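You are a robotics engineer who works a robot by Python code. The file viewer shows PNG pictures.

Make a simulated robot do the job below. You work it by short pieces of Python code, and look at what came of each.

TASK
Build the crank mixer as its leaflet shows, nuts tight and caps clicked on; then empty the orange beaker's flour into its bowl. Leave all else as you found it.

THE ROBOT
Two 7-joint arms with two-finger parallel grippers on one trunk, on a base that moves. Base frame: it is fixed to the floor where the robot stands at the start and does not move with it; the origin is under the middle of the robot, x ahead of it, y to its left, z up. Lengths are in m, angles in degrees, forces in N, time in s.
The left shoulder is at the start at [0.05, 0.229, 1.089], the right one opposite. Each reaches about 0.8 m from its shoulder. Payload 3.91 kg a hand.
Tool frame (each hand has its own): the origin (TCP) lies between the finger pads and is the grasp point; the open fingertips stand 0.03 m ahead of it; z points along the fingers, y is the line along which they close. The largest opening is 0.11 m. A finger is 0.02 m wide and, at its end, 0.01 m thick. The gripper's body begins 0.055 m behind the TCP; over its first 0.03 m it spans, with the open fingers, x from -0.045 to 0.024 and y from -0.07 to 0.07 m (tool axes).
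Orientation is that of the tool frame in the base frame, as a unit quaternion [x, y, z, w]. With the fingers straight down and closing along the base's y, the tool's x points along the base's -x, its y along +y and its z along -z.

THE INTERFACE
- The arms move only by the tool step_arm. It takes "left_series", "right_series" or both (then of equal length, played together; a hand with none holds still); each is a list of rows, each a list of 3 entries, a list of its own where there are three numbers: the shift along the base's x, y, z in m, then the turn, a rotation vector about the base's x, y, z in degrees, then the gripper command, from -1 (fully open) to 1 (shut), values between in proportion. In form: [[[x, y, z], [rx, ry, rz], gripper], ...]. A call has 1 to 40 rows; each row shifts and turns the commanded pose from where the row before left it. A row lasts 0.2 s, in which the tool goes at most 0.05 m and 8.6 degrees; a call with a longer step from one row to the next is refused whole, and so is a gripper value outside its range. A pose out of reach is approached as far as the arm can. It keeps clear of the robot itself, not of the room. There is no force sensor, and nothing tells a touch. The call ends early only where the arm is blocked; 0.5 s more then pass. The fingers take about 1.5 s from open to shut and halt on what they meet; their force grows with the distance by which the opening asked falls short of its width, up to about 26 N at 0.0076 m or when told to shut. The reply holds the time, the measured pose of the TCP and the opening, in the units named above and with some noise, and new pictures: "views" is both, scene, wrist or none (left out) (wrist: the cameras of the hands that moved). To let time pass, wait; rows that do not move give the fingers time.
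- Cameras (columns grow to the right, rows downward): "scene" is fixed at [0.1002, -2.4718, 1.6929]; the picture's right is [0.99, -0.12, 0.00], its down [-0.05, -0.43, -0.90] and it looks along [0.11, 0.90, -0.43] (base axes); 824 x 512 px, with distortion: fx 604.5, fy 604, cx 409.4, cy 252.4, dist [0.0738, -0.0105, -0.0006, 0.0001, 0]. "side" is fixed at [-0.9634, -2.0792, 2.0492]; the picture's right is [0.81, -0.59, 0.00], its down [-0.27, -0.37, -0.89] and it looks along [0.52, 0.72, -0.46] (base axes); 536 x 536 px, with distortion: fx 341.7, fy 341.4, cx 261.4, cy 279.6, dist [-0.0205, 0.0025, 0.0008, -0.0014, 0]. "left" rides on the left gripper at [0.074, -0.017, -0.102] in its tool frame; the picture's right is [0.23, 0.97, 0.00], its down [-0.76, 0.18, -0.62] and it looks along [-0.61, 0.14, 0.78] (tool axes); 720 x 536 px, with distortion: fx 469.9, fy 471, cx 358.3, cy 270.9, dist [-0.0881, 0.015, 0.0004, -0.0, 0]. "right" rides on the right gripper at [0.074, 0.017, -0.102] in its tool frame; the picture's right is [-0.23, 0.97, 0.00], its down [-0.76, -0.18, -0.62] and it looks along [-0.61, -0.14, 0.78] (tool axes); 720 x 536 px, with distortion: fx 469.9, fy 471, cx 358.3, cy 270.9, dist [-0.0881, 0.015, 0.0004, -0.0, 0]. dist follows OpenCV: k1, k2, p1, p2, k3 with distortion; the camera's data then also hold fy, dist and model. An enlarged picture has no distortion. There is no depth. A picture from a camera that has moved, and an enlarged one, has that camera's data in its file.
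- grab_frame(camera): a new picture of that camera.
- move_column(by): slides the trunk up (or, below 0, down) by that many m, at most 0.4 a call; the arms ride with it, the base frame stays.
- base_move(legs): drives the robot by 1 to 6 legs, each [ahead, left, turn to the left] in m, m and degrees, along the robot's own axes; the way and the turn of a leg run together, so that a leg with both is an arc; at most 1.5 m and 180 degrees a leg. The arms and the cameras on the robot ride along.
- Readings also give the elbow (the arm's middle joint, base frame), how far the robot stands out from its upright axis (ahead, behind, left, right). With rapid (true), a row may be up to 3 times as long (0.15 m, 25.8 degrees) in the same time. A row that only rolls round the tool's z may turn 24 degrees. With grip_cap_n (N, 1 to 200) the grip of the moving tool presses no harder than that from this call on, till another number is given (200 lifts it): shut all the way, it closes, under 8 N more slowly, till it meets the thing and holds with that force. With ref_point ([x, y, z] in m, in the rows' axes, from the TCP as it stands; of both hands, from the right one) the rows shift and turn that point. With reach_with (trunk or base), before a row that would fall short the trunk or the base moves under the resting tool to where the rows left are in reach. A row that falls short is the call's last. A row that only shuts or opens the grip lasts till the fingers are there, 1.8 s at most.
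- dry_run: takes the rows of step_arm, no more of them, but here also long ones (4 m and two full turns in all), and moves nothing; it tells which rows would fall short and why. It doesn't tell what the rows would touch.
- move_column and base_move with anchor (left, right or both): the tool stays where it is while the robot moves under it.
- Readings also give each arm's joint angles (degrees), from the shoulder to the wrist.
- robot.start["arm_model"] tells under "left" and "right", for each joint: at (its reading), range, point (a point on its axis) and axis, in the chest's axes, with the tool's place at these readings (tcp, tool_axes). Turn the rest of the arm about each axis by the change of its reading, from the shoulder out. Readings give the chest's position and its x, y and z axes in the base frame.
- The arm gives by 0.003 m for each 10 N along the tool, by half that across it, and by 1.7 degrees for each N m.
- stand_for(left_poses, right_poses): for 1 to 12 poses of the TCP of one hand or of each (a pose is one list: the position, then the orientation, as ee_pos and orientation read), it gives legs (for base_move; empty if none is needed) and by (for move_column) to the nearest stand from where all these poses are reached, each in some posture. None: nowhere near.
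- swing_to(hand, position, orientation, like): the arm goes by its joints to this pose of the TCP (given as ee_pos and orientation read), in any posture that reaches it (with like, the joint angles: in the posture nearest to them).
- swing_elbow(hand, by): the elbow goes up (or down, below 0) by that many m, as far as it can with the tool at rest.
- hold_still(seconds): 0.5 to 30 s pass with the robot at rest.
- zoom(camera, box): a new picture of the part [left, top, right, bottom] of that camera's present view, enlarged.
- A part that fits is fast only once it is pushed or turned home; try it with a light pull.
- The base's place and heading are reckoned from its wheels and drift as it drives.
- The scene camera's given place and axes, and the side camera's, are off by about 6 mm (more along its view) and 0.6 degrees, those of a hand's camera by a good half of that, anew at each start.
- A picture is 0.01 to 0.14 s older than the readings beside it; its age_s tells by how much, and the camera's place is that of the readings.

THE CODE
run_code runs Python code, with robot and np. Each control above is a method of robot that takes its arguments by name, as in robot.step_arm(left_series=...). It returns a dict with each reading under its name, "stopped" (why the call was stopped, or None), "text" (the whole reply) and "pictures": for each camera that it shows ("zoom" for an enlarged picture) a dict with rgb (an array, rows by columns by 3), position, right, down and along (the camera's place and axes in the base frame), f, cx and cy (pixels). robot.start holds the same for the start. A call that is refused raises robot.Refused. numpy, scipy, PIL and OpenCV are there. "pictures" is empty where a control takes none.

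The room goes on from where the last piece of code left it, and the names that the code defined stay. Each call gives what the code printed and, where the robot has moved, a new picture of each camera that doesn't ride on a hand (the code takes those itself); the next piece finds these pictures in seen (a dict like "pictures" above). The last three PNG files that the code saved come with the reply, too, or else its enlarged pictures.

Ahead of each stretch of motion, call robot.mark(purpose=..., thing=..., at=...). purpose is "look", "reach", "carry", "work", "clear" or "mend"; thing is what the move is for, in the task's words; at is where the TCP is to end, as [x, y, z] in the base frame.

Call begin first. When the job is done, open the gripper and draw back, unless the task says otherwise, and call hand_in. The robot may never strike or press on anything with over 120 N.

Request:
begin()

```text
The code runs in /workdir/runs/start0.
t: 0.0
left_ee_pos: [0.3457, 0.3994, 1.0253]
left_orientation: [0.0, 1.0, 0.0, 0.001]
left_grip_width: 0.1099
left_joint angles: [72.1, 81.6, -45.7, 114.4, 99.1, -115.2, 33.7]
left_elbow: [0.1102, 0.5334, 1.0828]
right_ee_pos: [0.4092, 0.0788, 1.0155]
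right_orientation: [0.001, 1.0, 0.0, 0.0]
right_grip_width: 0.11
right_joint angles: [86.8, -3.9, -64.2, 81.9, 82.6, -115.2, 83.4]
right_elbow: [0.3575, -0.1889, 1.0793]
trunk travel left (down, up): [-0.309, 0.194]
robot x, y, heading: [0.0011, -0.0006, 0.0]
stands out: [0.454, 0.295, 0.598, 0.295]
chest position: [-0.0, 0.0003, 1.0891]
chest axes: [[1.0, 0.0, 0.0], [0.0, 1.0, 0.0], [0.0, 0.0, 1.0]]
at 0 s; pictures: scene, side
```

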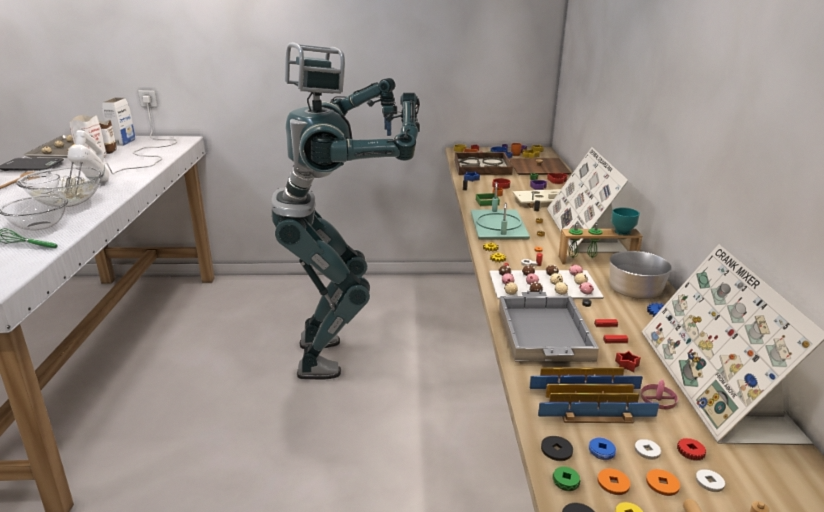

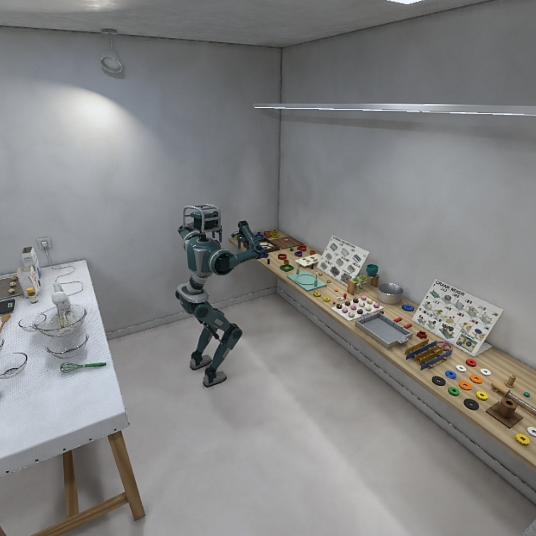

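```python
print(robot.start.keys())
print({k:v for k,v in robot.start.items() if k not in ('pictures','text')})
from PIL import Image
def save(r,name,key=None):
    p=r['pictures']; key=key or list(p)[0]
    Image.fromarray(p[key]['rgb']).save(name); return p[key]
a=save(robot.zoom(camera='scene',box=[635,235,824,445]),'a.png')
b=save(robot.zoom(camera='scene',box=[440,130,680,310]),'b.png')
c=save(robot.zoom(camera='side',box=[400,270,520,370]),'c.png')
print({k:v for k,v in a.items() if k!='rgb'},a['rgb'].shape)
```

```text
dict_keys(['stopped', 'text', 't', 'left_ee_pos', 'left_orientation', 'left_grip_width', 'left_joint angles', 'left_elbow', 'right_ee_pos', 'right_orientation', 'right_grip_width', 'right_joint angles', 'right_elbow', 'trunk travel left (down, up)', 'robot x, y, heading', 'stands out', 'chest position', 'chest axes', 'pictures', 'arm_model'])
{'stopped': None, 't': 0.0, 'left_ee_pos': [0.3457, 0.3994, 1.0253], 'left_orientation': [0.0, 1.0, 0.0, 0.001], 'left_grip_width': 0.1099, 'left_joint angles': [72.1, 81.6, -45.7, 114.4, 99.1, -115.2, 33.7], 'left_elbow': [0.1102, 0.5334, 1.0828], 'right_ee_pos': [0.4092, 0.0788, 1.0155], 'right_orientation': [0.001, 1.0, 0.0, 0.0], 'right_grip_width': 0.11, 'right_joint angles': [86.8, -3.9, -64.2, 81.9, 82.6, -115.2, 83.4], 'right_elbow': [0.3575, -0.1889, 1.0793], 'trunk travel left (down, up)': [-0.309, 0.194], 'robot x, y, heading': [0.0011, -0.0006, 0.0], 'stands out': [0.454, 0.295, 0.598, 0.295], 'chest position': [-0.0, 0.0003, 1.0891], 'chest axes': [[1.0, 0.0, 0.0], [0.0, 1.0, 0.0], [0.0, 0.0, 1.0]], 'arm_model': {'left': {'at': [72.08, 81.65, -45.7, 114.41, 99.11, -115.17, 33.74], 'range': [[-66.0, 170.0], [-23.0, 147.0], [-147.0, 147.0], [2.0, 144.0], [-164.0, 164.0], [-115.0, 115.0], [-172.0, 172.0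]], 'point': [[0.05, 0.1646, 0.0], [0.05, 0.229, 0.0], [0.0629, 0.321, -0.0042], [0.1106, 0.5336, -0.0049], [0.1927, 0.5025, 0.0388], [0.3461, 0.3997, 0.1255], [0.3461, 0.3998, 0.0705]], 'axis': [[0.0, -1.0, 0.0], [0.3078, 0.0, 0.9515], [-0.1382, -0.9894, 0.0447], [0.4373, -0.1015, -0.8936], [-0.7521, 0.5036, -0.4252], [-0.5561, -0.8311, -0.0007], [-0.0003, -0.0006, 1.0]], 'slides': [False, False, False, False, False, False, False], 'tcp': [0.3462, 0.3998, -0.0645], 'tool_axes': [[-1.0, 0.0007, -0.0003], [0.0007, 1.0, 0.0006], [0.0003, 0.0006, -1.0]]}, 'right': {'at': [86.79, -3.88, -64.24, 81.93, 82.58, -115.17, 83.41], 'range': [[-66.0, 170.0], [-23.0, 147.0], [-147.0, 147.0], [2.0, 144.0], [-164.0, 164.0], [-115.0, 115.0], [-172.0, 172.0]], 'point': [[0.05, -0.1646, 0.0], [0.05, -0.229, 0.0], [0.1426, -0.2227, -0.0052], [0.3581, -0.1901, -0.0086], [0.3879, -0.1049, 0.0299], [0.4091, 0.0785, 0.1167], [0.4091, 0.0785, 0.0617]], 'axis': [[0.0, -1.0, 0.0], [-0.056, 0.0, -0.9984], [0.9961, 0.0676, -0.0559], [0.0798, -0.4337, 0.8975], [0.1038, 0.8991, 0.4252], [0.9934, -0.1148, 0.0001], [0.0001, -0.0001, -1.0]], 'slides': [False, False, False, False, False, False, False], 'tcp': [0.4091, 0.0785, -0.0733], 'tool_axes': [[-1.0, 0.0001, -0.0001], [0.0001, 1.0, -0.0001], [0.0001, -0.0001, -1.0]]}}}
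{'position': array([ 0.1002, -2.4718,  1.6929]), 'right': array([ 0.9928, -0.1196,  0.    ]), 'down': array([-0.0513, -0.4258, -0.9033]), 'along': array([ 0.108 ,  0.8969, -0.4289]), 'f': 1492.7, 'cx': -205.3, 'cy': 42.4, 'age_s': 0.126} (511, 824, 3)
at 0 s; pictures: a.png, b.png, c.png
```

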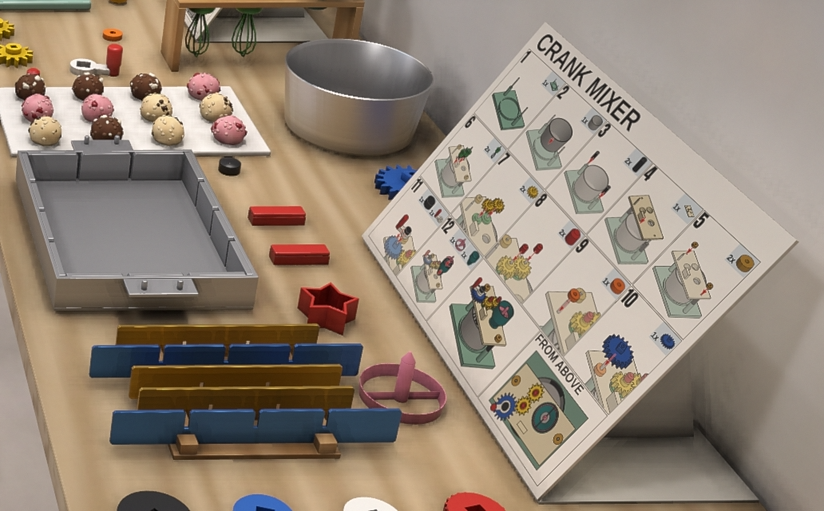

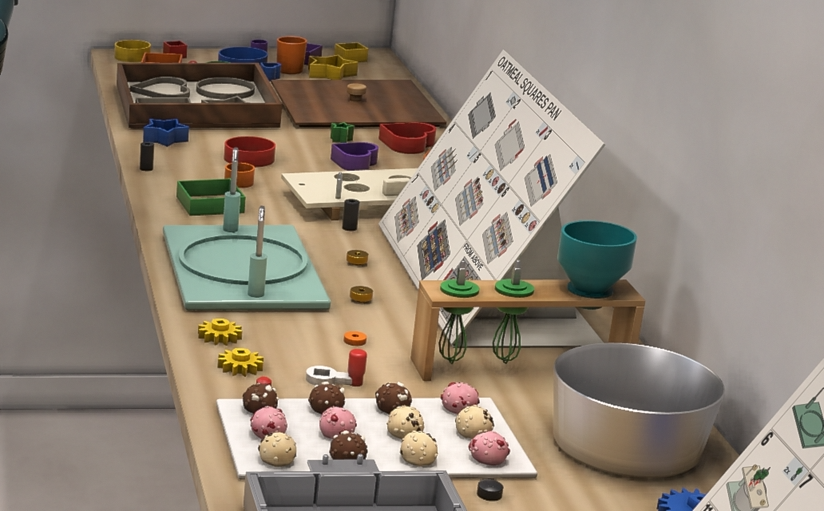

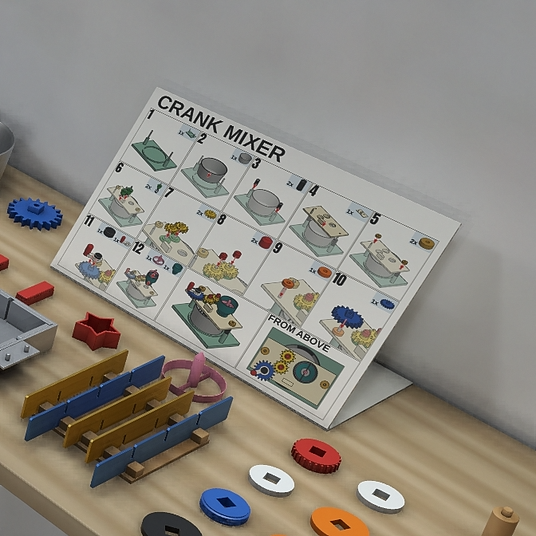

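```python
import cv2
def ray(p,u,v):
    d=p['along']+p['right']*(u-p['cx'])/p['f']+p['down']*(v-p['cy'])/p.get('fy',p['f'])
    if 'dist' in p and p['dist'] is not None:
        K=np.array([[p['f'],0,p['cx']],[0,p.get('fy',p['f']),p['cy']],[0,0,1.]])
        x,y=cv2.undistortPoints(np.array([[[u,v]]],float),K,np.array(p['dist'],float))[0,0]
        d=p['along']+p['right']*x+p['down']*y
    return np.array(p['position']),d/np.linalg.norm(d)
def proj(p,X):
    X=np.asarray(X,float); d=X-p['position']
    z=d@p['along']; x=d@p['right']/z; y=d@p['down']/z
    if 'dist' in p and p['dist'] is not None:
        k1,k2,p1,p2,k3=p['dist']; r2=x*x+y*y; s=1+k1*r2+k2*r2*r2+k3*r2**3
        x,y=x*s+2*p1*x*y+p2*(r2+2*x*x), y*s+p1*(r2+2*y*y)+2*p2*x*y
    return np.stack([p['cx']+p['f']*x,p['cy']+p.get('fy',p['f'])*y],-1)
def tri(*obs):
    A=np.zeros((3,3));B=np.zeros(3);R=[]
    for p,u,v in obs:
        o,d=ray(p,u,v);M=np.eye(3)-np.outer(d,d);A+=M;B+=M@o;R.append((M,o))
    X=np.linalg.solve(A,B)
    return X,[round(float(np.linalg.norm(M@(X-o))),4) for M,o in R]
def onz(p,u,v,z):
    o,d=ray(p,u,v); return o+d*(z-o[2])/d[2]
np.set_printoptions(precision=4,suppress=True)
print({k:v for k,v in robot.start['pictures']['scene'].items() if k!='rgb'})
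TL=tri((a,546,22),(c,157,87));TR=tri((a,798,241),(c,461,223));BL=tri((a,362,238),(c,50,267));BR=tri((a,537,500),(c,331,429))
print(TL,TR,BL,BR)
def zm(cam,box): return robot.zoom(camera=cam,box=box)['pictures']['zoom']
def rect(pics,O,U,V,W,H):
    uu,vv=np.meshgrid((np.arange(W)+.5)/W,(np.arange(H)+.5)/H)
    P=O+uu[...,None]*U+vv[...,None]*V
    acc=np.zeros((H,W,3));w=np.zeros((H,W,1))
    for p in pics:
        q=proj(p,P).astype(np.float32);h_,w_=p['rgb'].shape[:2]
        im=cv2.remap(p['rgb'],q[...,0],q[...,1],cv2.INTER_CUBIC)
        m=((q[...,0]>1)&(q[...,0]<w_-2)&(q[...,1]>1)&(q[...,1]<h_-2))[...,None]
        acc+=im*m;w+=m
    return (acc/np.maximum(w,1)).astype(np.uint8)
pics=[]
for x0 in (635,687):
    for y0 in (238,300,362):
        for k in range(2): pics.append(zm('scene',[x0,y0,x0+137,y0+85]))
print(pics[0]['f'])
im=rect(pics,TL[0],TR[0]-TL[0],BL[0]-TL[0],1600,1100)
Image.fromarray(im).save('a.png')
pics2=[]
for x0 in (408,420):
    for y0 in (275,):
        for k in range(3): pics2.append(zm('side',[x0,y0,x0+89,y0+89]))
im2=rect(pics2,TL[0],TR[0]-TL[0],BL[0]-TL[0],1600,1100)
Image.fromarray(im2).save('b.png')
```

```text
{'position': array([ 0.1002, -2.4718,  1.6929]), 'right': array([ 0.9928, -0.1196,  0.    ]), 'down': array([-0.0513, -0.4258, -0.9033]), 'along': array([ 0.108 ,  0.8969, -0.4289]), 'f': 604.5, 'cx': 409.4, 'cy': 252.4, 'fy': 604.0, 'dist': array([ 0.0738, -0.0105, -0.0006,  0.0001,  0.    ]), 'model': 'radial', 'age_s': 0.126}
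(array([ 1.0243, -1.1939,  1.067 ]), [0.0059, 0.0059]) (array([ 0.9754, -1.6069,  1.0718]), [0.0037, 0.0037]) (array([ 0.8801, -1.1767,  0.8071]), [0.0046, 0.0046]) (array([ 0.827 , -1.5952,  0.8201]), [0.0021, 0.0021])
3670.2
at 0 s; pictures: a.png, b.png
```

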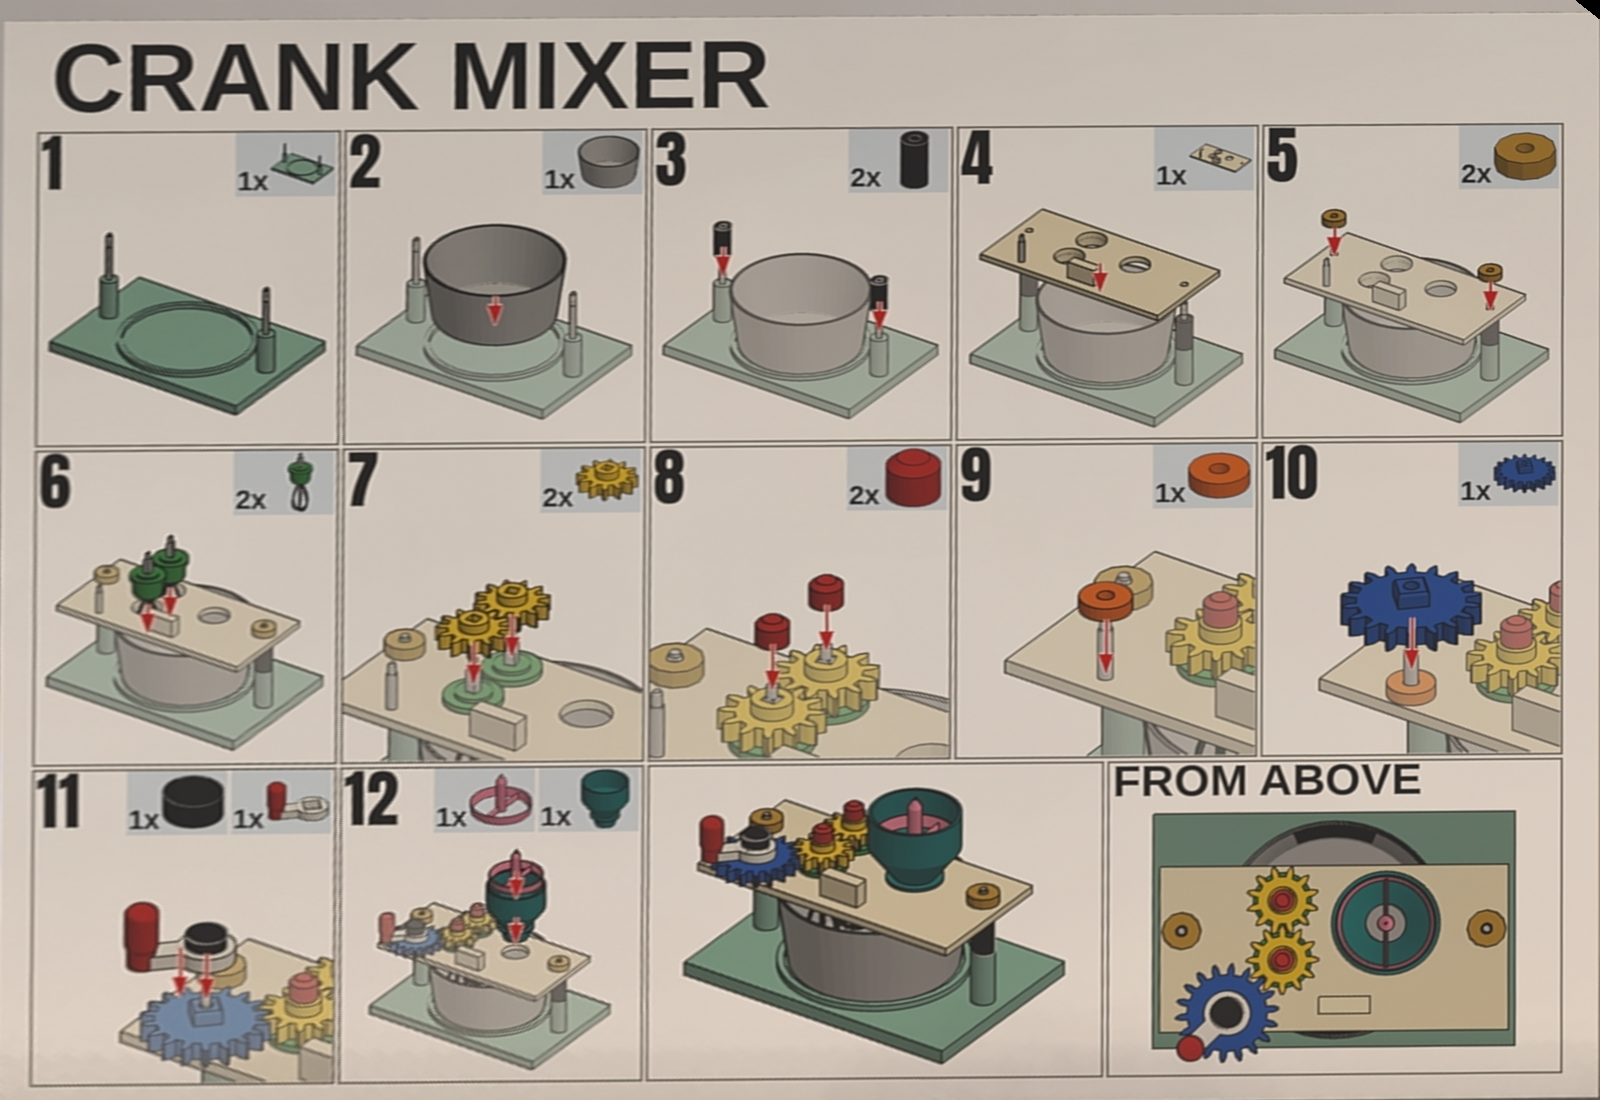

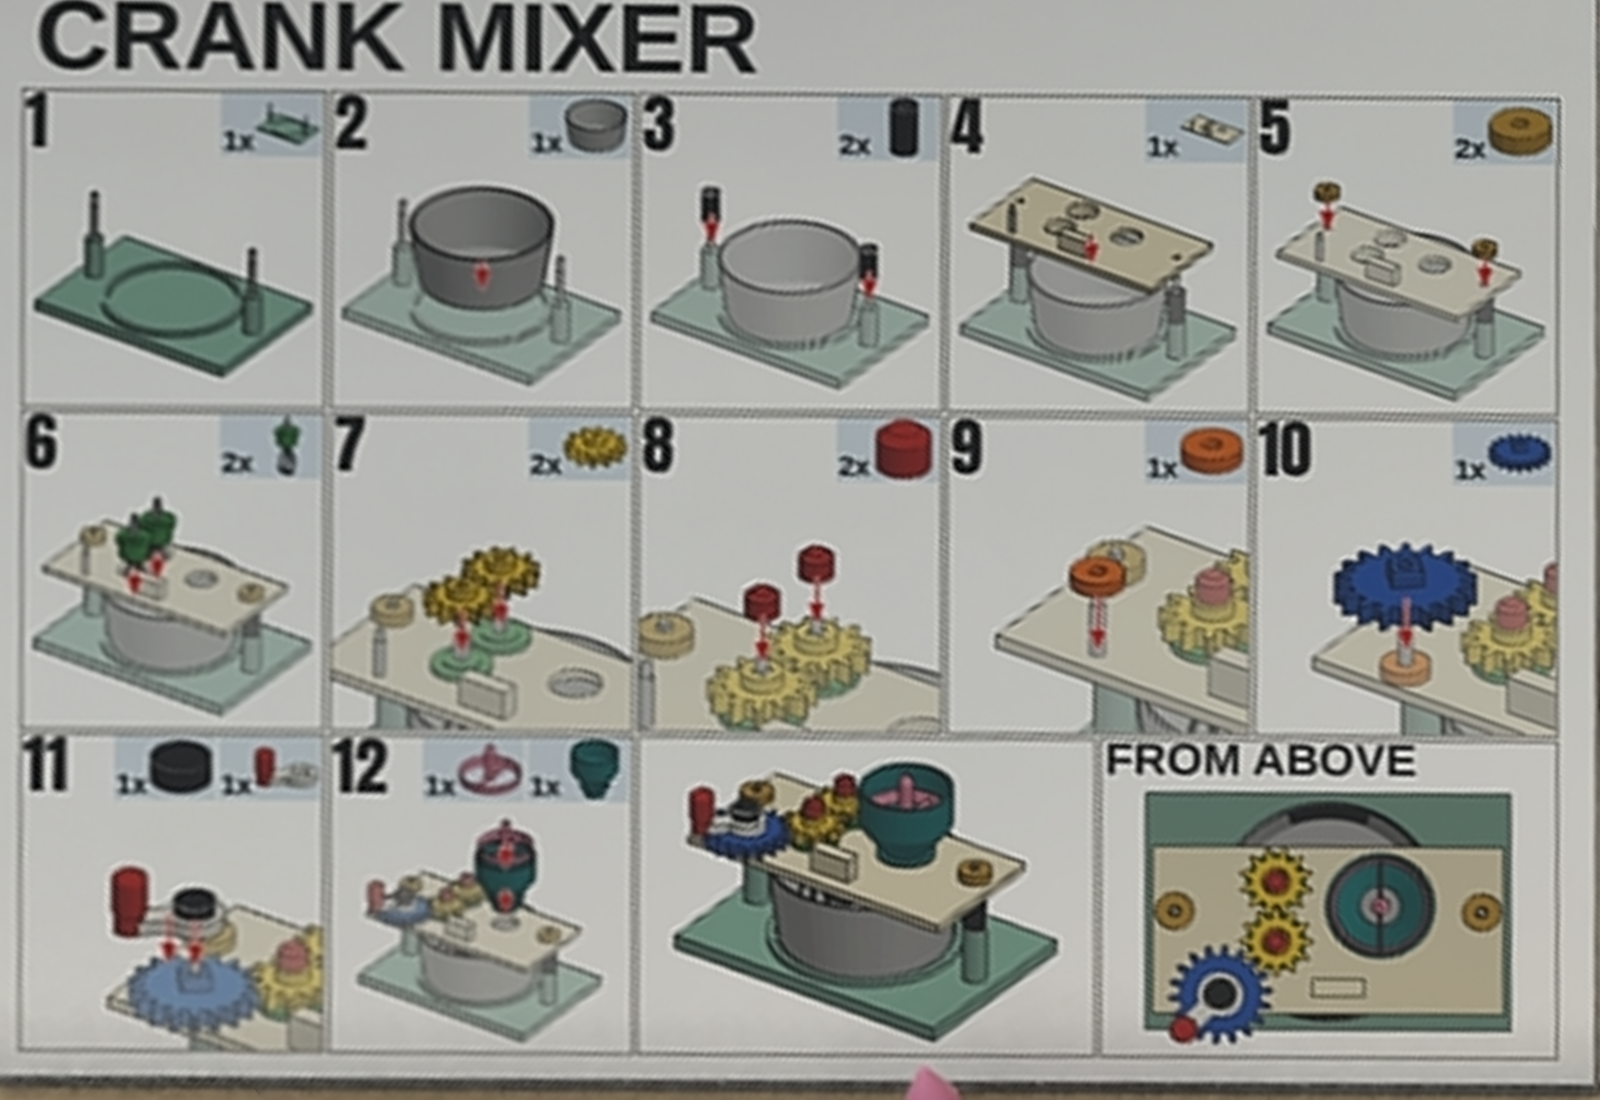

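```python
def sv(p,name): Image.fromarray(p['rgb'] if isinstance(p,dict) else p).save(name)
Z={}
Z['s1']=zm('scene',[440,135,577,220]); sv(Z['s1'],'a.png')
Z['s2']=zm('scene',[455,185,592,270]); sv(Z['s2'],'b.png')
Z['s3']=zm('scene',[545,195,682,280]); sv(Z['s3'],'c.png')
```

```text
at 0 s; pictures: a.png, b.png, c.png
```

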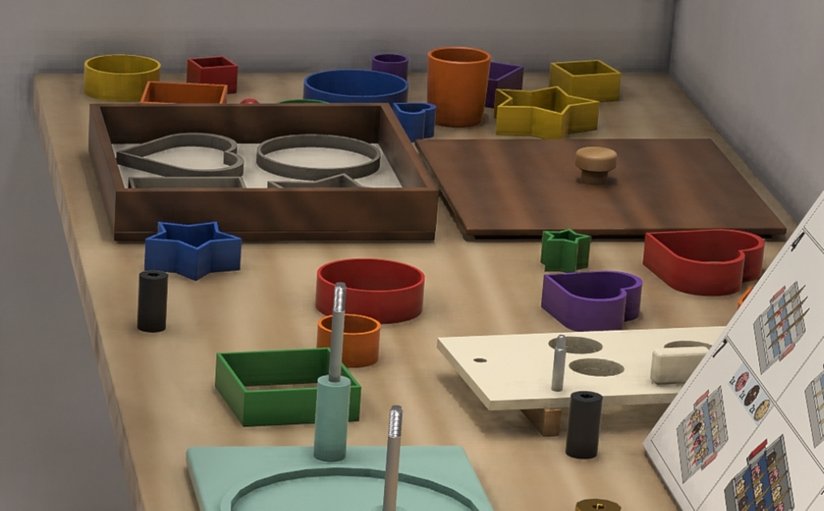

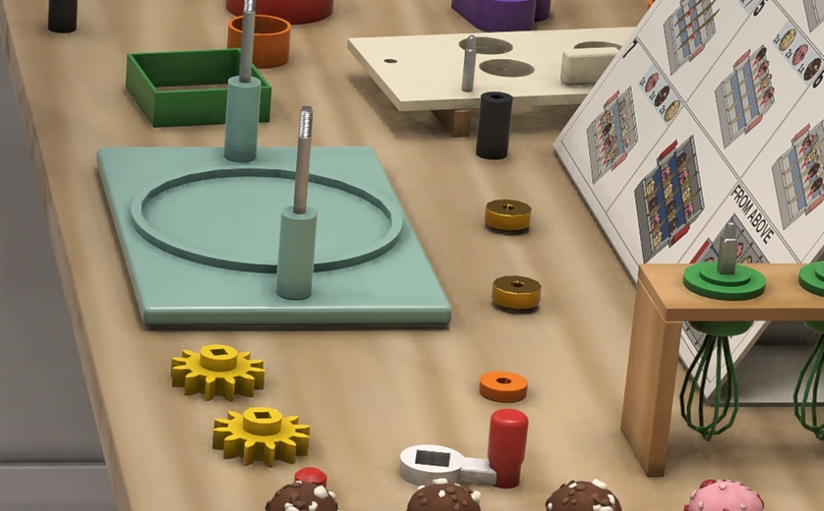

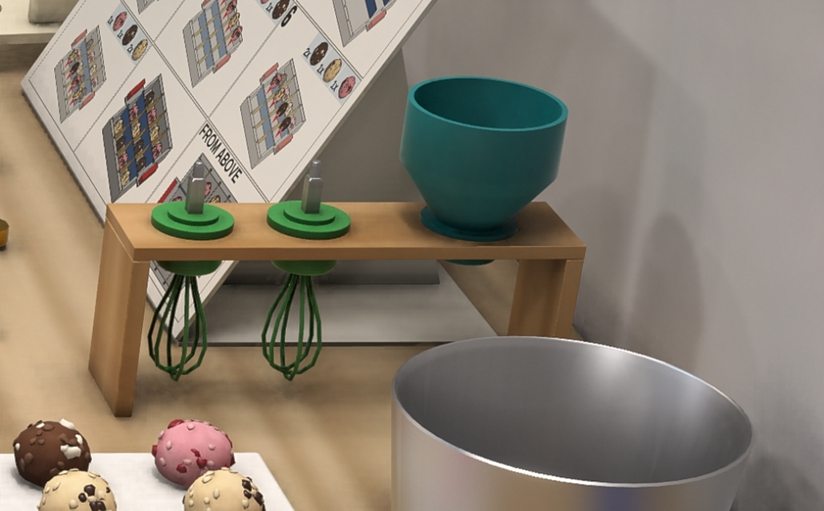

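```python
Z['s4']=zm('scene',[475,235,612,320]); sv(Z['s4'],'a.png')
Z['s5']=zm('scene',[570,245,707,330]); sv(Z['s5'],'b.png')
Z['s6']=zm('scene',[520,380,824,512]); sv(Z['s6'],'c.png')
```

```text
at 0 s; pictures: a.png, b.png, c.png
```

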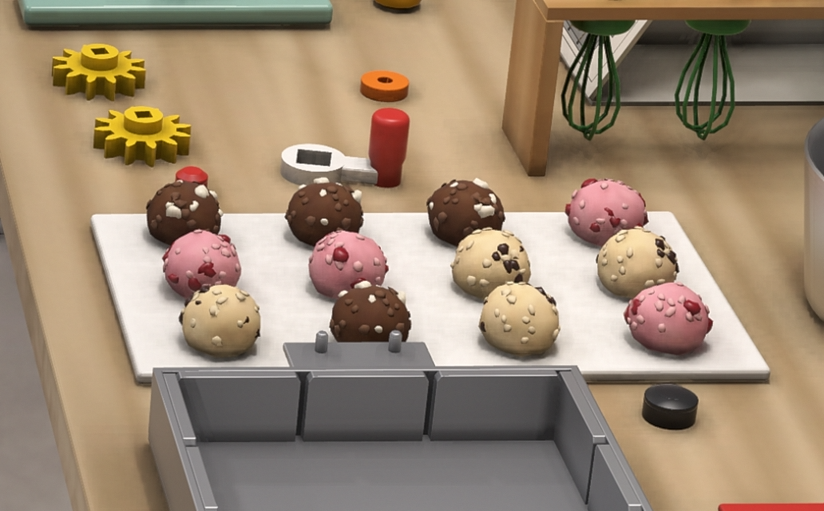

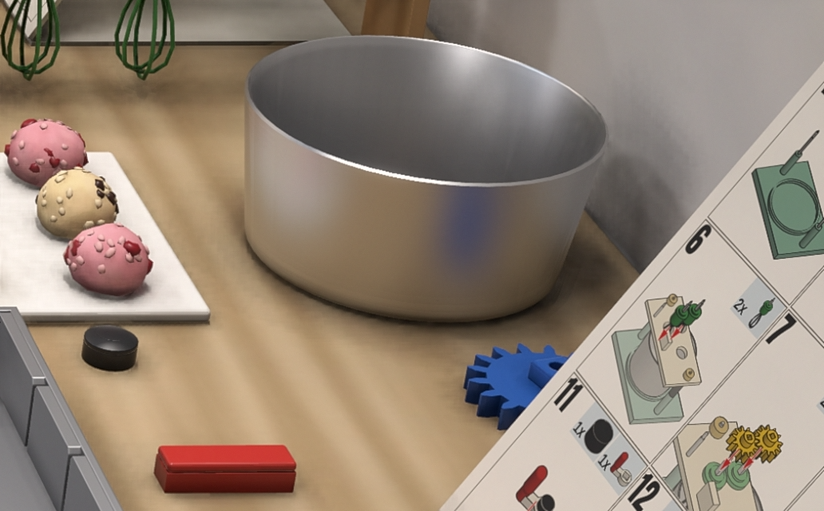

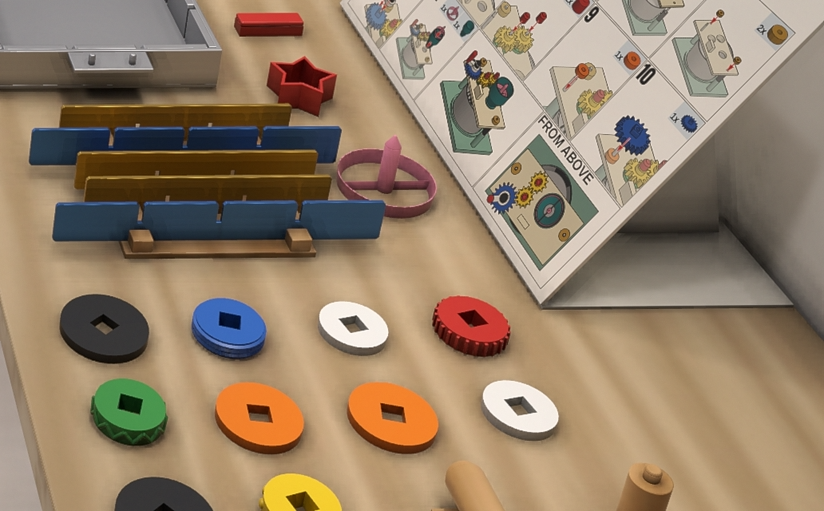

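```python
Z['d1']=zm('side',[225,205,314,294]); sv(Z['d1'],'a.png')
Z['d2']=zm('side',[270,230,359,319]); sv(Z['d2'],'b.png')
Z['d3']=zm('side',[325,250,414,339]); sv(Z['d3'],'c.png')
```

```text
at 0 s; pictures: a.png, b.png, c.png
```

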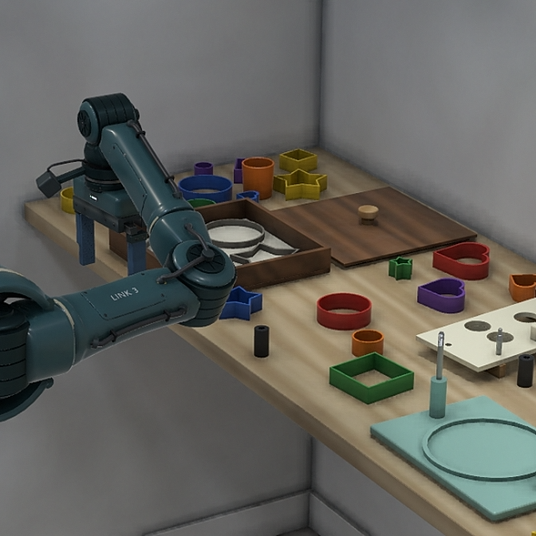

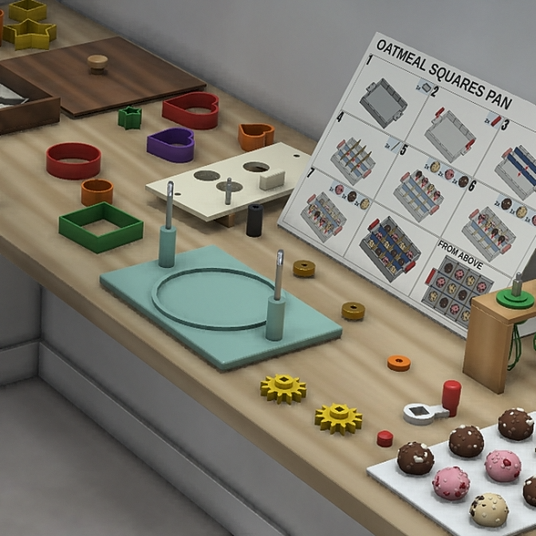

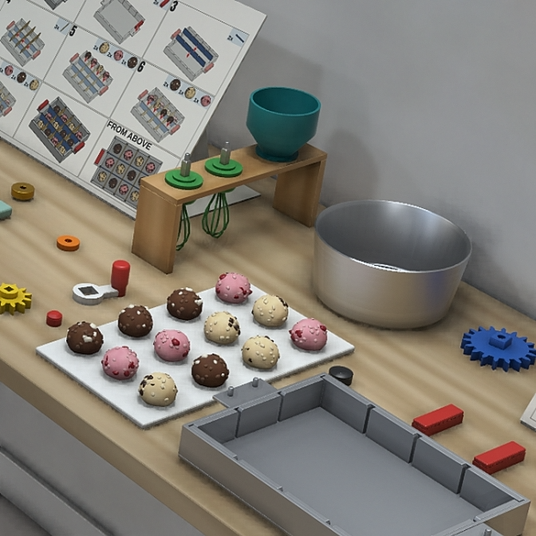

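```python
T=lambda n,*o:print(n,*tri(*[(Z[k],u,v) for k,u,v in o]))
T('postL top',('s1',340,284),('d2',170,182))
T('postR top',('s2',306,107),('d2',279,251))
T('postL sh',('s2',243,80),('d2',168,229))
T('postR sh',('s2',299,211),('d2',276,299))
T('base c1',('s2',98,149),('d2',100,274))
T('base c2',('s2',374,147),('d2',212,245))
T('base c3',('s2',143,310),('d2',222,362))
T('base c4',('s2',450,309),('d2',342,326))
T('spacer1 top',('s1',153,274),('d1',261,328))
T('spacer2 top',('s2',496,96),('d2',255,206))
T('nut1',('s2',508,207),('d2',304,265))
T('nut2',('s2',517,285),('d2',353,307))
T('washer',('s2',503,380),('d2',399,360))
T('gear1',('s2',218,351),('d2',284,379))
T('gear2',('s2',262,414),('d2',339,409))
T('redcap',('s2',310,472),('d2',385,434))
T('crank hub',('s2',432,457),('d2',419,410))
T('crank knob',('s2',508,414),('d2',452,384))
T('whisk1 top',('s3',198,162),('d3',187,153))
T('whisk2 top',('s3',316,161),('d3',226,142))
T('hopper',('s3',487,103),('d3',285,100))
T('bowl',('s5',427,110),('d3',393,235))
T('blackcap',('s4',670,397),('d3',341,373))
T('beaker',('s1',459,52),('d1',258,162))
T('deck hole',('s1',480,360),('d2',165,187))
T('deck pin',('s1',561,336),('d2',229,178))
for cam in ('left','right'):
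    p=robot.grab_frame(camera=cam)['pictures'][cam]; sv(p,cam+'.png'); print({k:v for k,v in p.items() if k!='rgb'})
```

```text
postL top [ 0.7134 -0.2601  0.931 ] [0.0106, 0.0106]
postR top [ 0.688  -0.4909  0.9313] [0.0086, 0.0086]
postL sh [ 0.7113 -0.2638  0.8653] [0.0099, 0.0099]
postR sh [ 0.6878 -0.4929  0.8655] [0.0088, 0.0088]
base c1 [ 0.6237 -0.2311  0.8094] [0.0113, 0.0113]
base c2 [ 0.8094 -0.2477  0.8072] [0.0099, 0.0099]
base c3 [ 0.5926 -0.5029  0.8106] [0.0098, 0.0098]
base c4 [ 0.777  -0.5251  0.8117] [0.0102, 0.0102]
spacer1 top [0.6587 0.0578 0.8349] [0.0119, 0.0119]
spacer2 top [ 0.8945 -0.2394  0.8383] [0.0113, 0.0113]
nut1 [ 0.8627 -0.3708  0.8109] [0.0098, 0.0098]
nut2 [ 0.8285 -0.4944  0.8107] [0.0094, 0.0094]
washer [ 0.7792 -0.6209  0.8069] [0.0086, 0.0086]
gear1 [ 0.6181 -0.5842  0.8173] [0.0083, 0.0083]
gear2 [ 0.6214 -0.6725  0.8174] [0.0076, 0.0076]
redcap [ 0.6322 -0.7362  0.8112] [0.007, 0.007]
crank hub [ 0.7062 -0.7206  0.8093] [0.0079, 0.0079]
crank knob [ 0.7418 -0.7352  0.84  ] [0.0073, 0.0073]
whisk1 top [ 0.8647 -0.714   0.94  ] [0.0088, 0.0088]
whisk2 top [ 0.9289 -0.7201  0.9392] [0.0081, 0.0081]
hopper [ 1.0154 -0.7329  0.9752] [0.0092, 0.0092]
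bowl [ 0.985  -0.9273  0.8859] [0.0074, 0.0074]
blackcap [ 0.7951 -1.0112  0.8135] [0.0052, 0.0052]
beaker [1.0375 0.5709 0.8551] [0.0152, 0.0152]
deck hole [ 0.8714 -0.0784  0.8103] [0.015, 0.015]
deck pin [ 0.8912 -0.1879  0.8629] [0.0115, 0.0115]
{'position': array([0.2711, 0.3832, 1.127 ]), 'right': array([-0.2247,  0.9744,  0.0011]), 'down': array([0.7629, 0.1753, 0.6224]), 'along': array([ 0.6063,  0.1407, -0.7827]), 'f': 469.9, 'cx': 358.3, 'cy': 270.9, 'fy': 471.0, 'dist': array([-0.0881,  0.015 ,  0.0004, -0.    ,  0.    ]), 'model': 'radial', 'age_s': 0.115}
{'position': array([0.3348, 0.0948, 1.1171]), 'right': array([0.2281, 0.9736, 0.0004]), 'down': array([ 0.7603, -0.1783,  0.6246]), 'along': array([ 0.6082, -0.1422, -0.781 ]), 'f': 469.9, 'cx': 358.3, 'cy': 270.9, 'fy': 471.0, 'dist': array([-0.0881,  0.015 ,  0.0004, -0.    ,  0.    ]), 'model': 'radial', 'age_s': 0.127}
at 0 s; pictures: left.png, right.png
```

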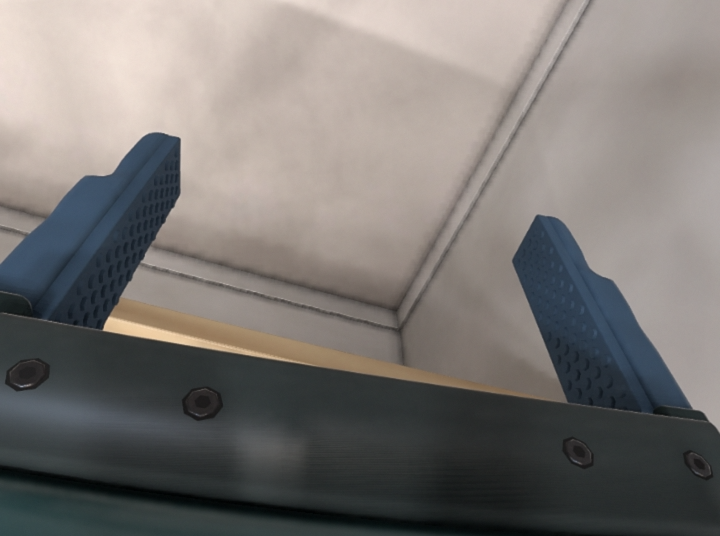

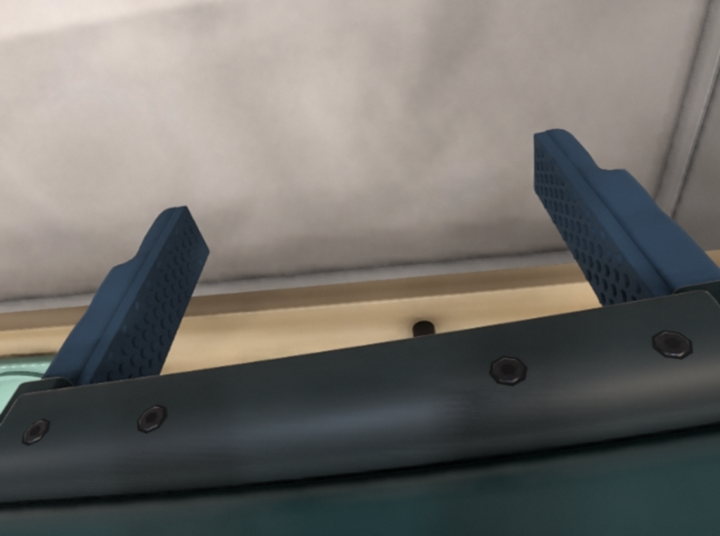

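```python
Z['r1']=zm('scene',[240,30,480,390]); sv(Z['r1'],'a.png')
Z['r2']=zm('scene',[330,70,467,155]); sv(Z['r2'],'b.png')
Z['r3']=zm('side',[170,195,370,395]); sv(Z['r3'],'c.png')
rs=[robot.grab_frame(camera='left') for i in range(12)]
print(rs[0].keys())
print(np.std([r['right_ee_pos'] for r in rs],0),np.mean([r['right_ee_pos'] for r in rs],0))
print(np.std([r['right_orientation'] for r in rs],0),np.std([r['right_grip_width'] for r in rs]))
print([r['t'] for r in rs])
print(rs[0]['text'])
print([m for m in dir(robot) if not m.startswith('_')])
```

```text
dict_keys(['stopped', 'text', 'taken', 'pictures'])
Traceback (most recent call last):
  File "code7", line 6, in <module>
    print(np.std([r['right_ee_pos'] for r in rs],0),np.mean([r['right_ee_pos'] for r in rs],0))
                  ~^^^^^^^^^^^^^^^^
KeyError: 'right_ee_pos'
at 0 s; pictures: a.png, b.png, c.png
```

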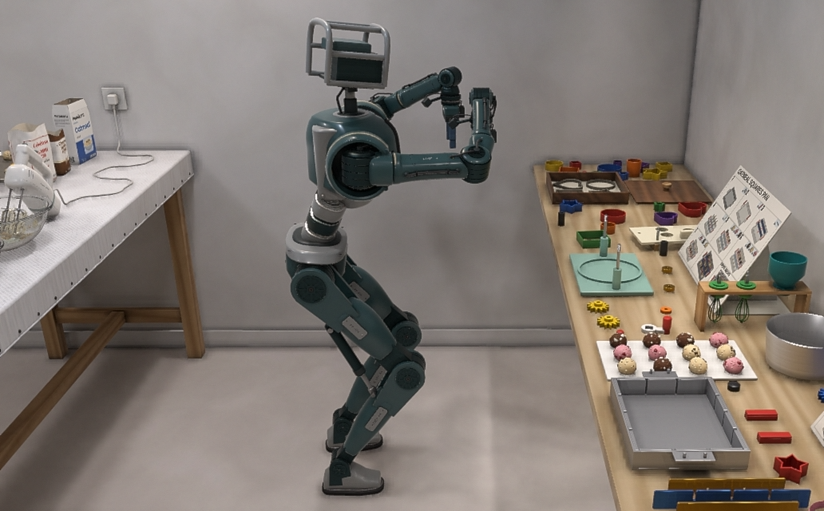

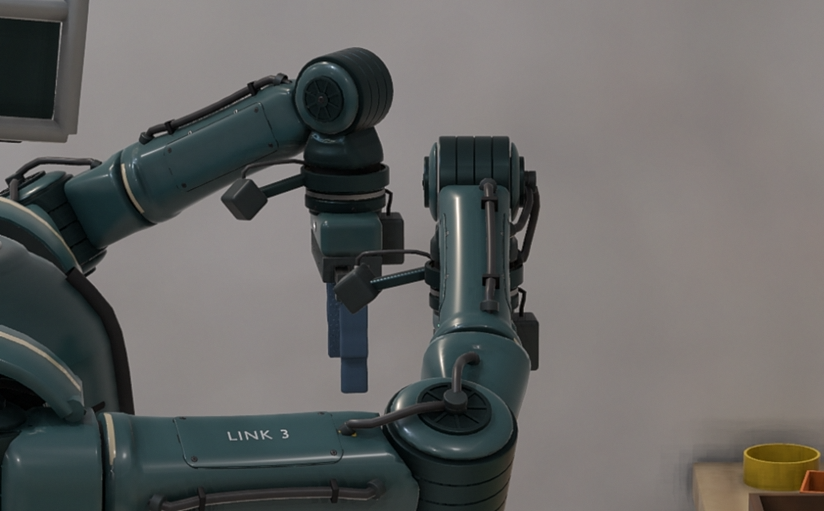

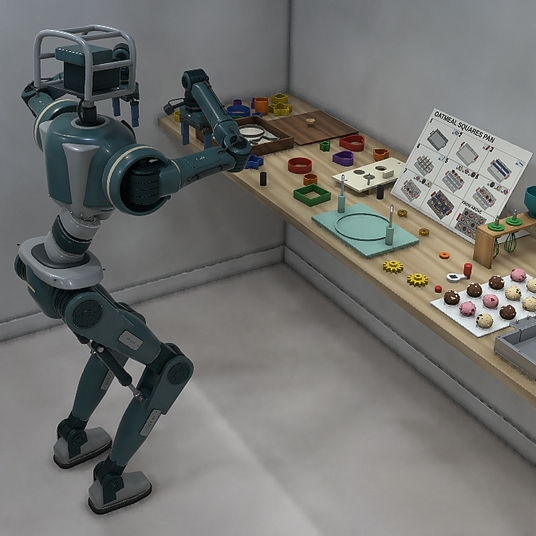

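```python
print(rs[0]['text'], rs[0]['taken'])
print([m for m in dir(robot) if not m.startswith('_')])
print(proj(Z['r2'],[[0.3357,0.3344,0.9953],[0.3557,0.3344,0.9953],[0.3357,0.4544,0.9953]]))
print(proj(Z['d1'],[[0.3992,0.0135,0.9855],[0.4192,0.0135,0.9855],[0.3992,0.1335,0.9855],[0.4192,0.1335,0.9855]]))
im=Z['d1']['rgb'][150:300,40:190]; sv(cv2.resize(im,None,fx=5,fy=5,interpolation=cv2.INTER_CUBIC),'a.png')
im=Z['r2']['rgb'][260:410,280:430]; sv(cv2.resize(im,None,fx=5,fy=5,interpolation=cv2.INTER_CUBIC),'b.png')
d=robot.dry_run(right_series=[[[0.0,0,-0.01],[0,0,0],-1]]); print(d)
```

```text
taken 
['Refused', 'start']
[[346.8279 354.9106]
 [372.391  354.1572]
 [333.8496 318.7439]]
[[123.4919 290.9073]
 [136.0959 287.4147]
 [ 74.6261 262.8011]
 [ 87.024  259.5205]]
{'stopped': None, 'text': 'every row is in reach', 'every row is in reach': '', 'pictures': {}}
at 0 s; pictures: scene, side, a.png, b.png
```

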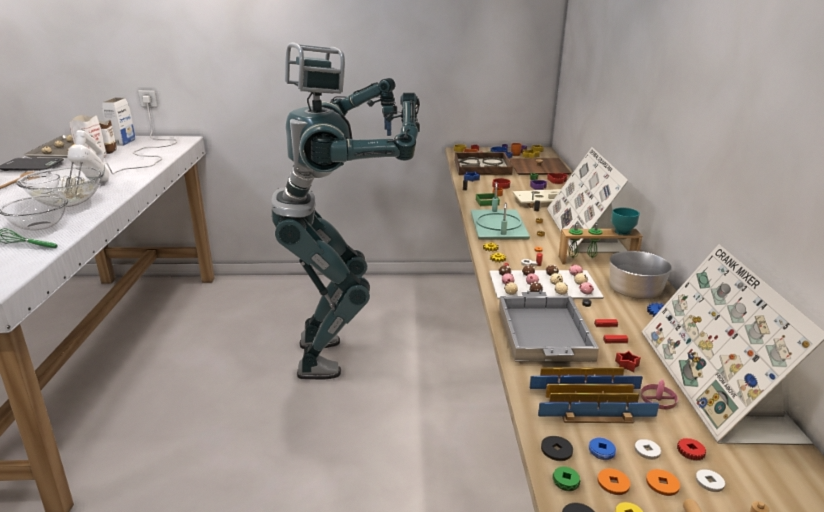

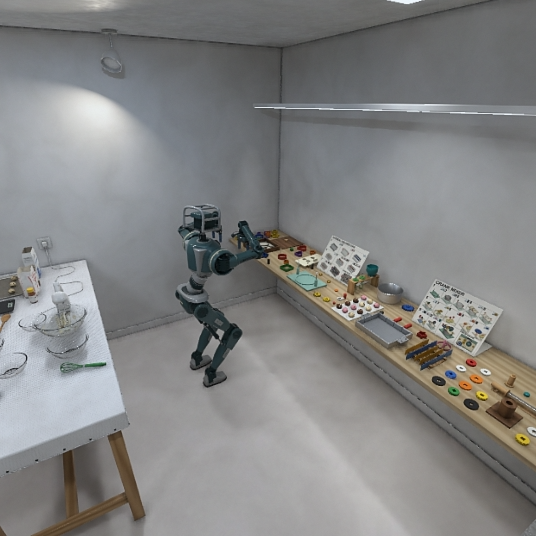

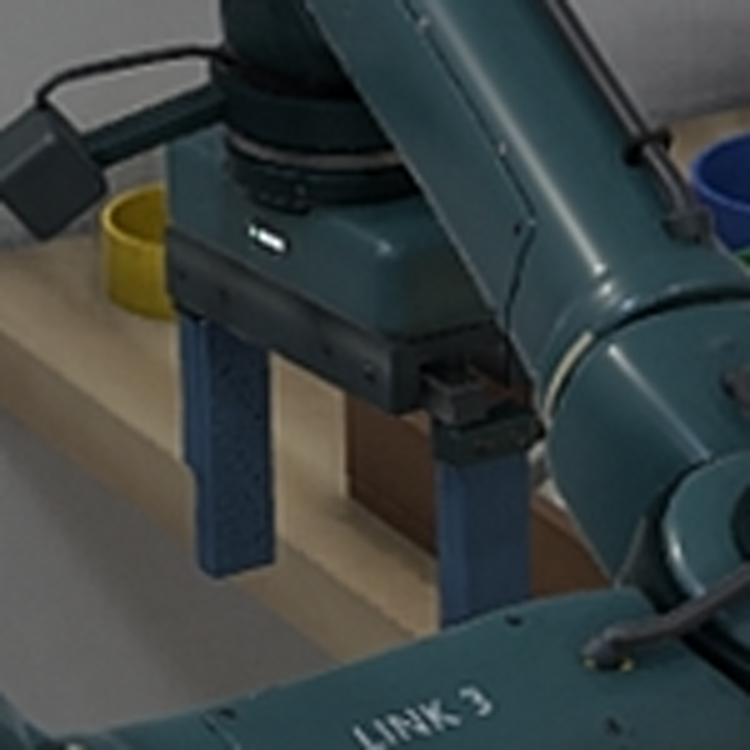

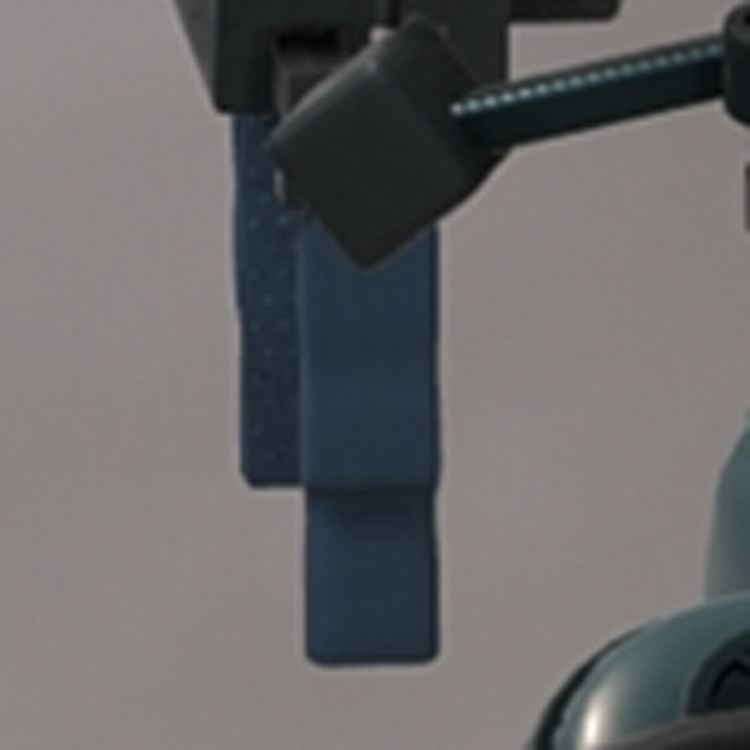

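```python
from scipy.spatial.transform import Rotation as Rot
from scipy.optimize import least_squares
P=np.array([r['pictures']['left']['position'] for r in rs]); A=np.array([r['pictures']['left']['along'] for r in rs])
print(P.std(0),A.std(0),P[:3])
FIX={'scene':np.zeros(6),'side':np.zeros(6)}
def camof(p):
    if abs(p['position'][1]+2.4718)<0.02 and abs(p['position'][2]-1.6929)<.02: return 'scene'
    if abs(p['position'][2]-2.0492)<0.02: return 'side'
def cfix(p,x=None):
    x=FIX[camof(p)] if x is None else x
    R=np.stack([p['right'],p['down'],p['along']],1); U,_,Vt=np.linalg.svd(R); R=U@Vt@Rot.from_rotvec(x[:3]).as_matrix()
    q=dict(p); q['right'],q['down'],q['along']=R.T; q['position']=p['position']+x[3:]; return q
pairs={'postL':(('s1',340,284),('d2',170,182)),'postR':(('s2',306,107),('d2',279,251)),'shL':(('s2',243,80),('d2',168,229)),'shR':(('s2',299,211),('d2',276,299)),
'c1':(('s2',98,149),('d2',100,274)),'c2':(('s2',374,147),('d2',212,245)),'c3':(('s2',143,310),('d2',222,362)),'c4':(('s2',450,309),('d2',342,326)),
'sp1':(('s1',153,274),('d1',261,328)),'sp2':(('s2',496,96),('d2',255,206)),'nut1':(('s2',508,207),('d2',304,265)),'nut2':(('s2',517,285),('d2',353,307)),
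'washer':(('s2',503,380),('d2',399,360)),'g1':(('s2',218,351),('d2',284,379)),'g2':(('s2',262,414),('d2',339,409)),'cap1':(('s2',310,472),('d2',385,434)),
'crank':(('s2',432,457),('d2',419,410)),'knob':(('s2',508,414),('d2',452,384)),'w1':(('s3',198,162),('d3',187,153)),'w2':(('s3',316,161),('d3',226,142)),
'hopper':(('s3',487,103),('d3',285,100)),'bowl':(('s5',427,110),('d3',393,235)),'bcap':(('s4',670,397),('d3',341,373)),'beaker':(('s1',459,52),('d1',258,162)),
'dpin':(('s1',561,336),('d2',229,178)),'dhole':(('s1',480,360),('d2',171,186))}
Z['a0']=a;Z['c0']=c
pairs.update({'lTL':(('a0',546,22),('c0',157,87)),'lTR':(('a0',798,241),('c0',461,223)),'lBR':(('a0',537,500),('c0',331,429)),'pink':(('a0',408,353),('c0',199,352))})
known=[('r2',(341.3,393),[0.3357,0.3344,0.9953]),('r2',(367.8,392.5),[0.3557,0.3344,0.9953]),('d1',(83.2,265.6),[0.3992,0.1335,0.9855]),('d1',(95,263),[0.4192,0.1335,0.9855])]
def res(x):
    F={'scene':x[:6],'side':x[6:]}; C={k:cfix(v,F[camof(v)]) for k,v in Z.items()}; r=[]
    for n,o in pairs.items():
        if n=='dhole': continue
        X,_=tri(*[(C[k],u,v) for k,u,v in o])
        for k,u,v in o: r+=list((proj(C[k],X)-[u,v])/1.5)
    for k,uv,X in known: r+=list((proj(C[k],X)-uv)/1.5)
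    r+=list(x[:3]/0.007)+list(x[3:6]/0.005)+list(x[6:9]/0.007)+list(x[9:]/0.005)
    return np.array(r)
s=least_squares(res,np.zeros(12),loss='soft_l1'); FIX['scene'],FIX['side']=s.x[:6],s.x[6:]; print(s.x)
UB=np.array([0.9928,-0.1196,0]);VB=np.array([0.1196,0.9928,0])
G={}
for n,o in pairs.items():
    X,e=tri(*[(cfix(Z[k]),u,v) for k,u,v in o]); G[n]=X; print(n,X,'uv',round(X@UB,4),round(X@VB,4),e[0])
```

```text
[0. 0. 0.] [0. 0. 0.] [[0.2711 0.3832 1.127 ]
 [0.2711 0.3832 1.127 ]
 [0.2711 0.3832 1.127 ]]
[ 0.0102  0.0021 -0.001  -0.0018 -0.0042  0.0007  0.0011 -0.0041 -0.0017
  0.0028  0.0032  0.    ]
postL [ 0.7196 -0.2382  0.9386] uv 0.7429 -0.1504 0.0001
postR [ 0.6941 -0.4707  0.9377] uv 0.7454 -0.3843 0.0006
shL [ 0.7176 -0.2416  0.8725] uv 0.7413 -0.154 0.0006
shR [ 0.6941 -0.4723  0.8713] uv 0.7455 -0.3859 0.0003
c1 [ 0.629  -0.2093  0.8165] uv 0.6495 -0.1325 0.0008
c2 [ 0.8171 -0.2237  0.8135] uv 0.838 -0.1244 0.0007
c3 [ 0.5978 -0.4831  0.8164] uv 0.6513 -0.4082 0.0009
c4 [ 0.7848 -0.5031  0.8164] uv 0.8393 -0.4056 0.0012
sp1 [0.6641 0.0818 0.8436] uv 0.6496 0.1607 0.0003
sp2 [ 0.9036 -0.2142  0.8445] uv 0.9227 -0.1046 0.0005
nut1 [ 0.8714 -0.347   0.8163] uv 0.9066 -0.2402 0.0002
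nut2 [ 0.837  -0.4716  0.8155] uv 0.8874 -0.3681 0.0002
washer [ 0.7872 -0.5995  0.811 ] uv 0.8532 -0.501 0.0002
g1 [ 0.6236 -0.5647  0.8226] uv 0.6867 -0.486 0.0001
g2 [ 0.6272 -0.6535  0.8221] uv 0.7008 -0.5737 0.0004
cap1 [ 0.6382 -0.7173  0.8155] uv 0.7194 -0.6358 0.0005
crank [ 0.7132 -0.7007  0.8132] uv 0.7919 -0.6104 0.0001
knob [ 0.7494 -0.7151  0.8439] uv 0.8295 -0.6203 0.0004
w1 [ 0.8741 -0.6927  0.9442] uv 0.9506 -0.5831 0.0005
w2 [ 0.9394 -0.6981  0.9431] uv 1.0161 -0.5807 0.0003
hopper [ 1.0276 -0.7099  0.9788] uv 1.1051 -0.5819 0.0008
bowl [ 0.9976 -0.9054  0.8872] uv 1.0987 -0.7796 0.0002
bcap [ 0.8043 -0.9918  0.8148] uv 0.9172 -0.8884 0.001
beaker [1.0481 0.605  0.8653] uv 0.9682 0.726 0.0004
dpin [ 0.9    -0.1626  0.8696] uv 0.913 -0.0538 0.0003
dhole [ 0.8747 -0.0701  0.8252] uv 0.8768 0.035 0.0048
lTL [ 1.0393 -1.1736  1.0676] uv 1.1722 -1.0408 0.0001
lTR [ 0.9937 -1.5892  1.0681] uv 1.1766 -1.4589 0.0003
lBR [ 0.8401 -1.5786  0.8158] uv 1.0228 -1.4667 0.0004
pink [ 0.8001 -1.4208  0.8546] uv 0.9642 -1.3148 0.0001
at 0 s; pictures: none, as the robot has not moved
```

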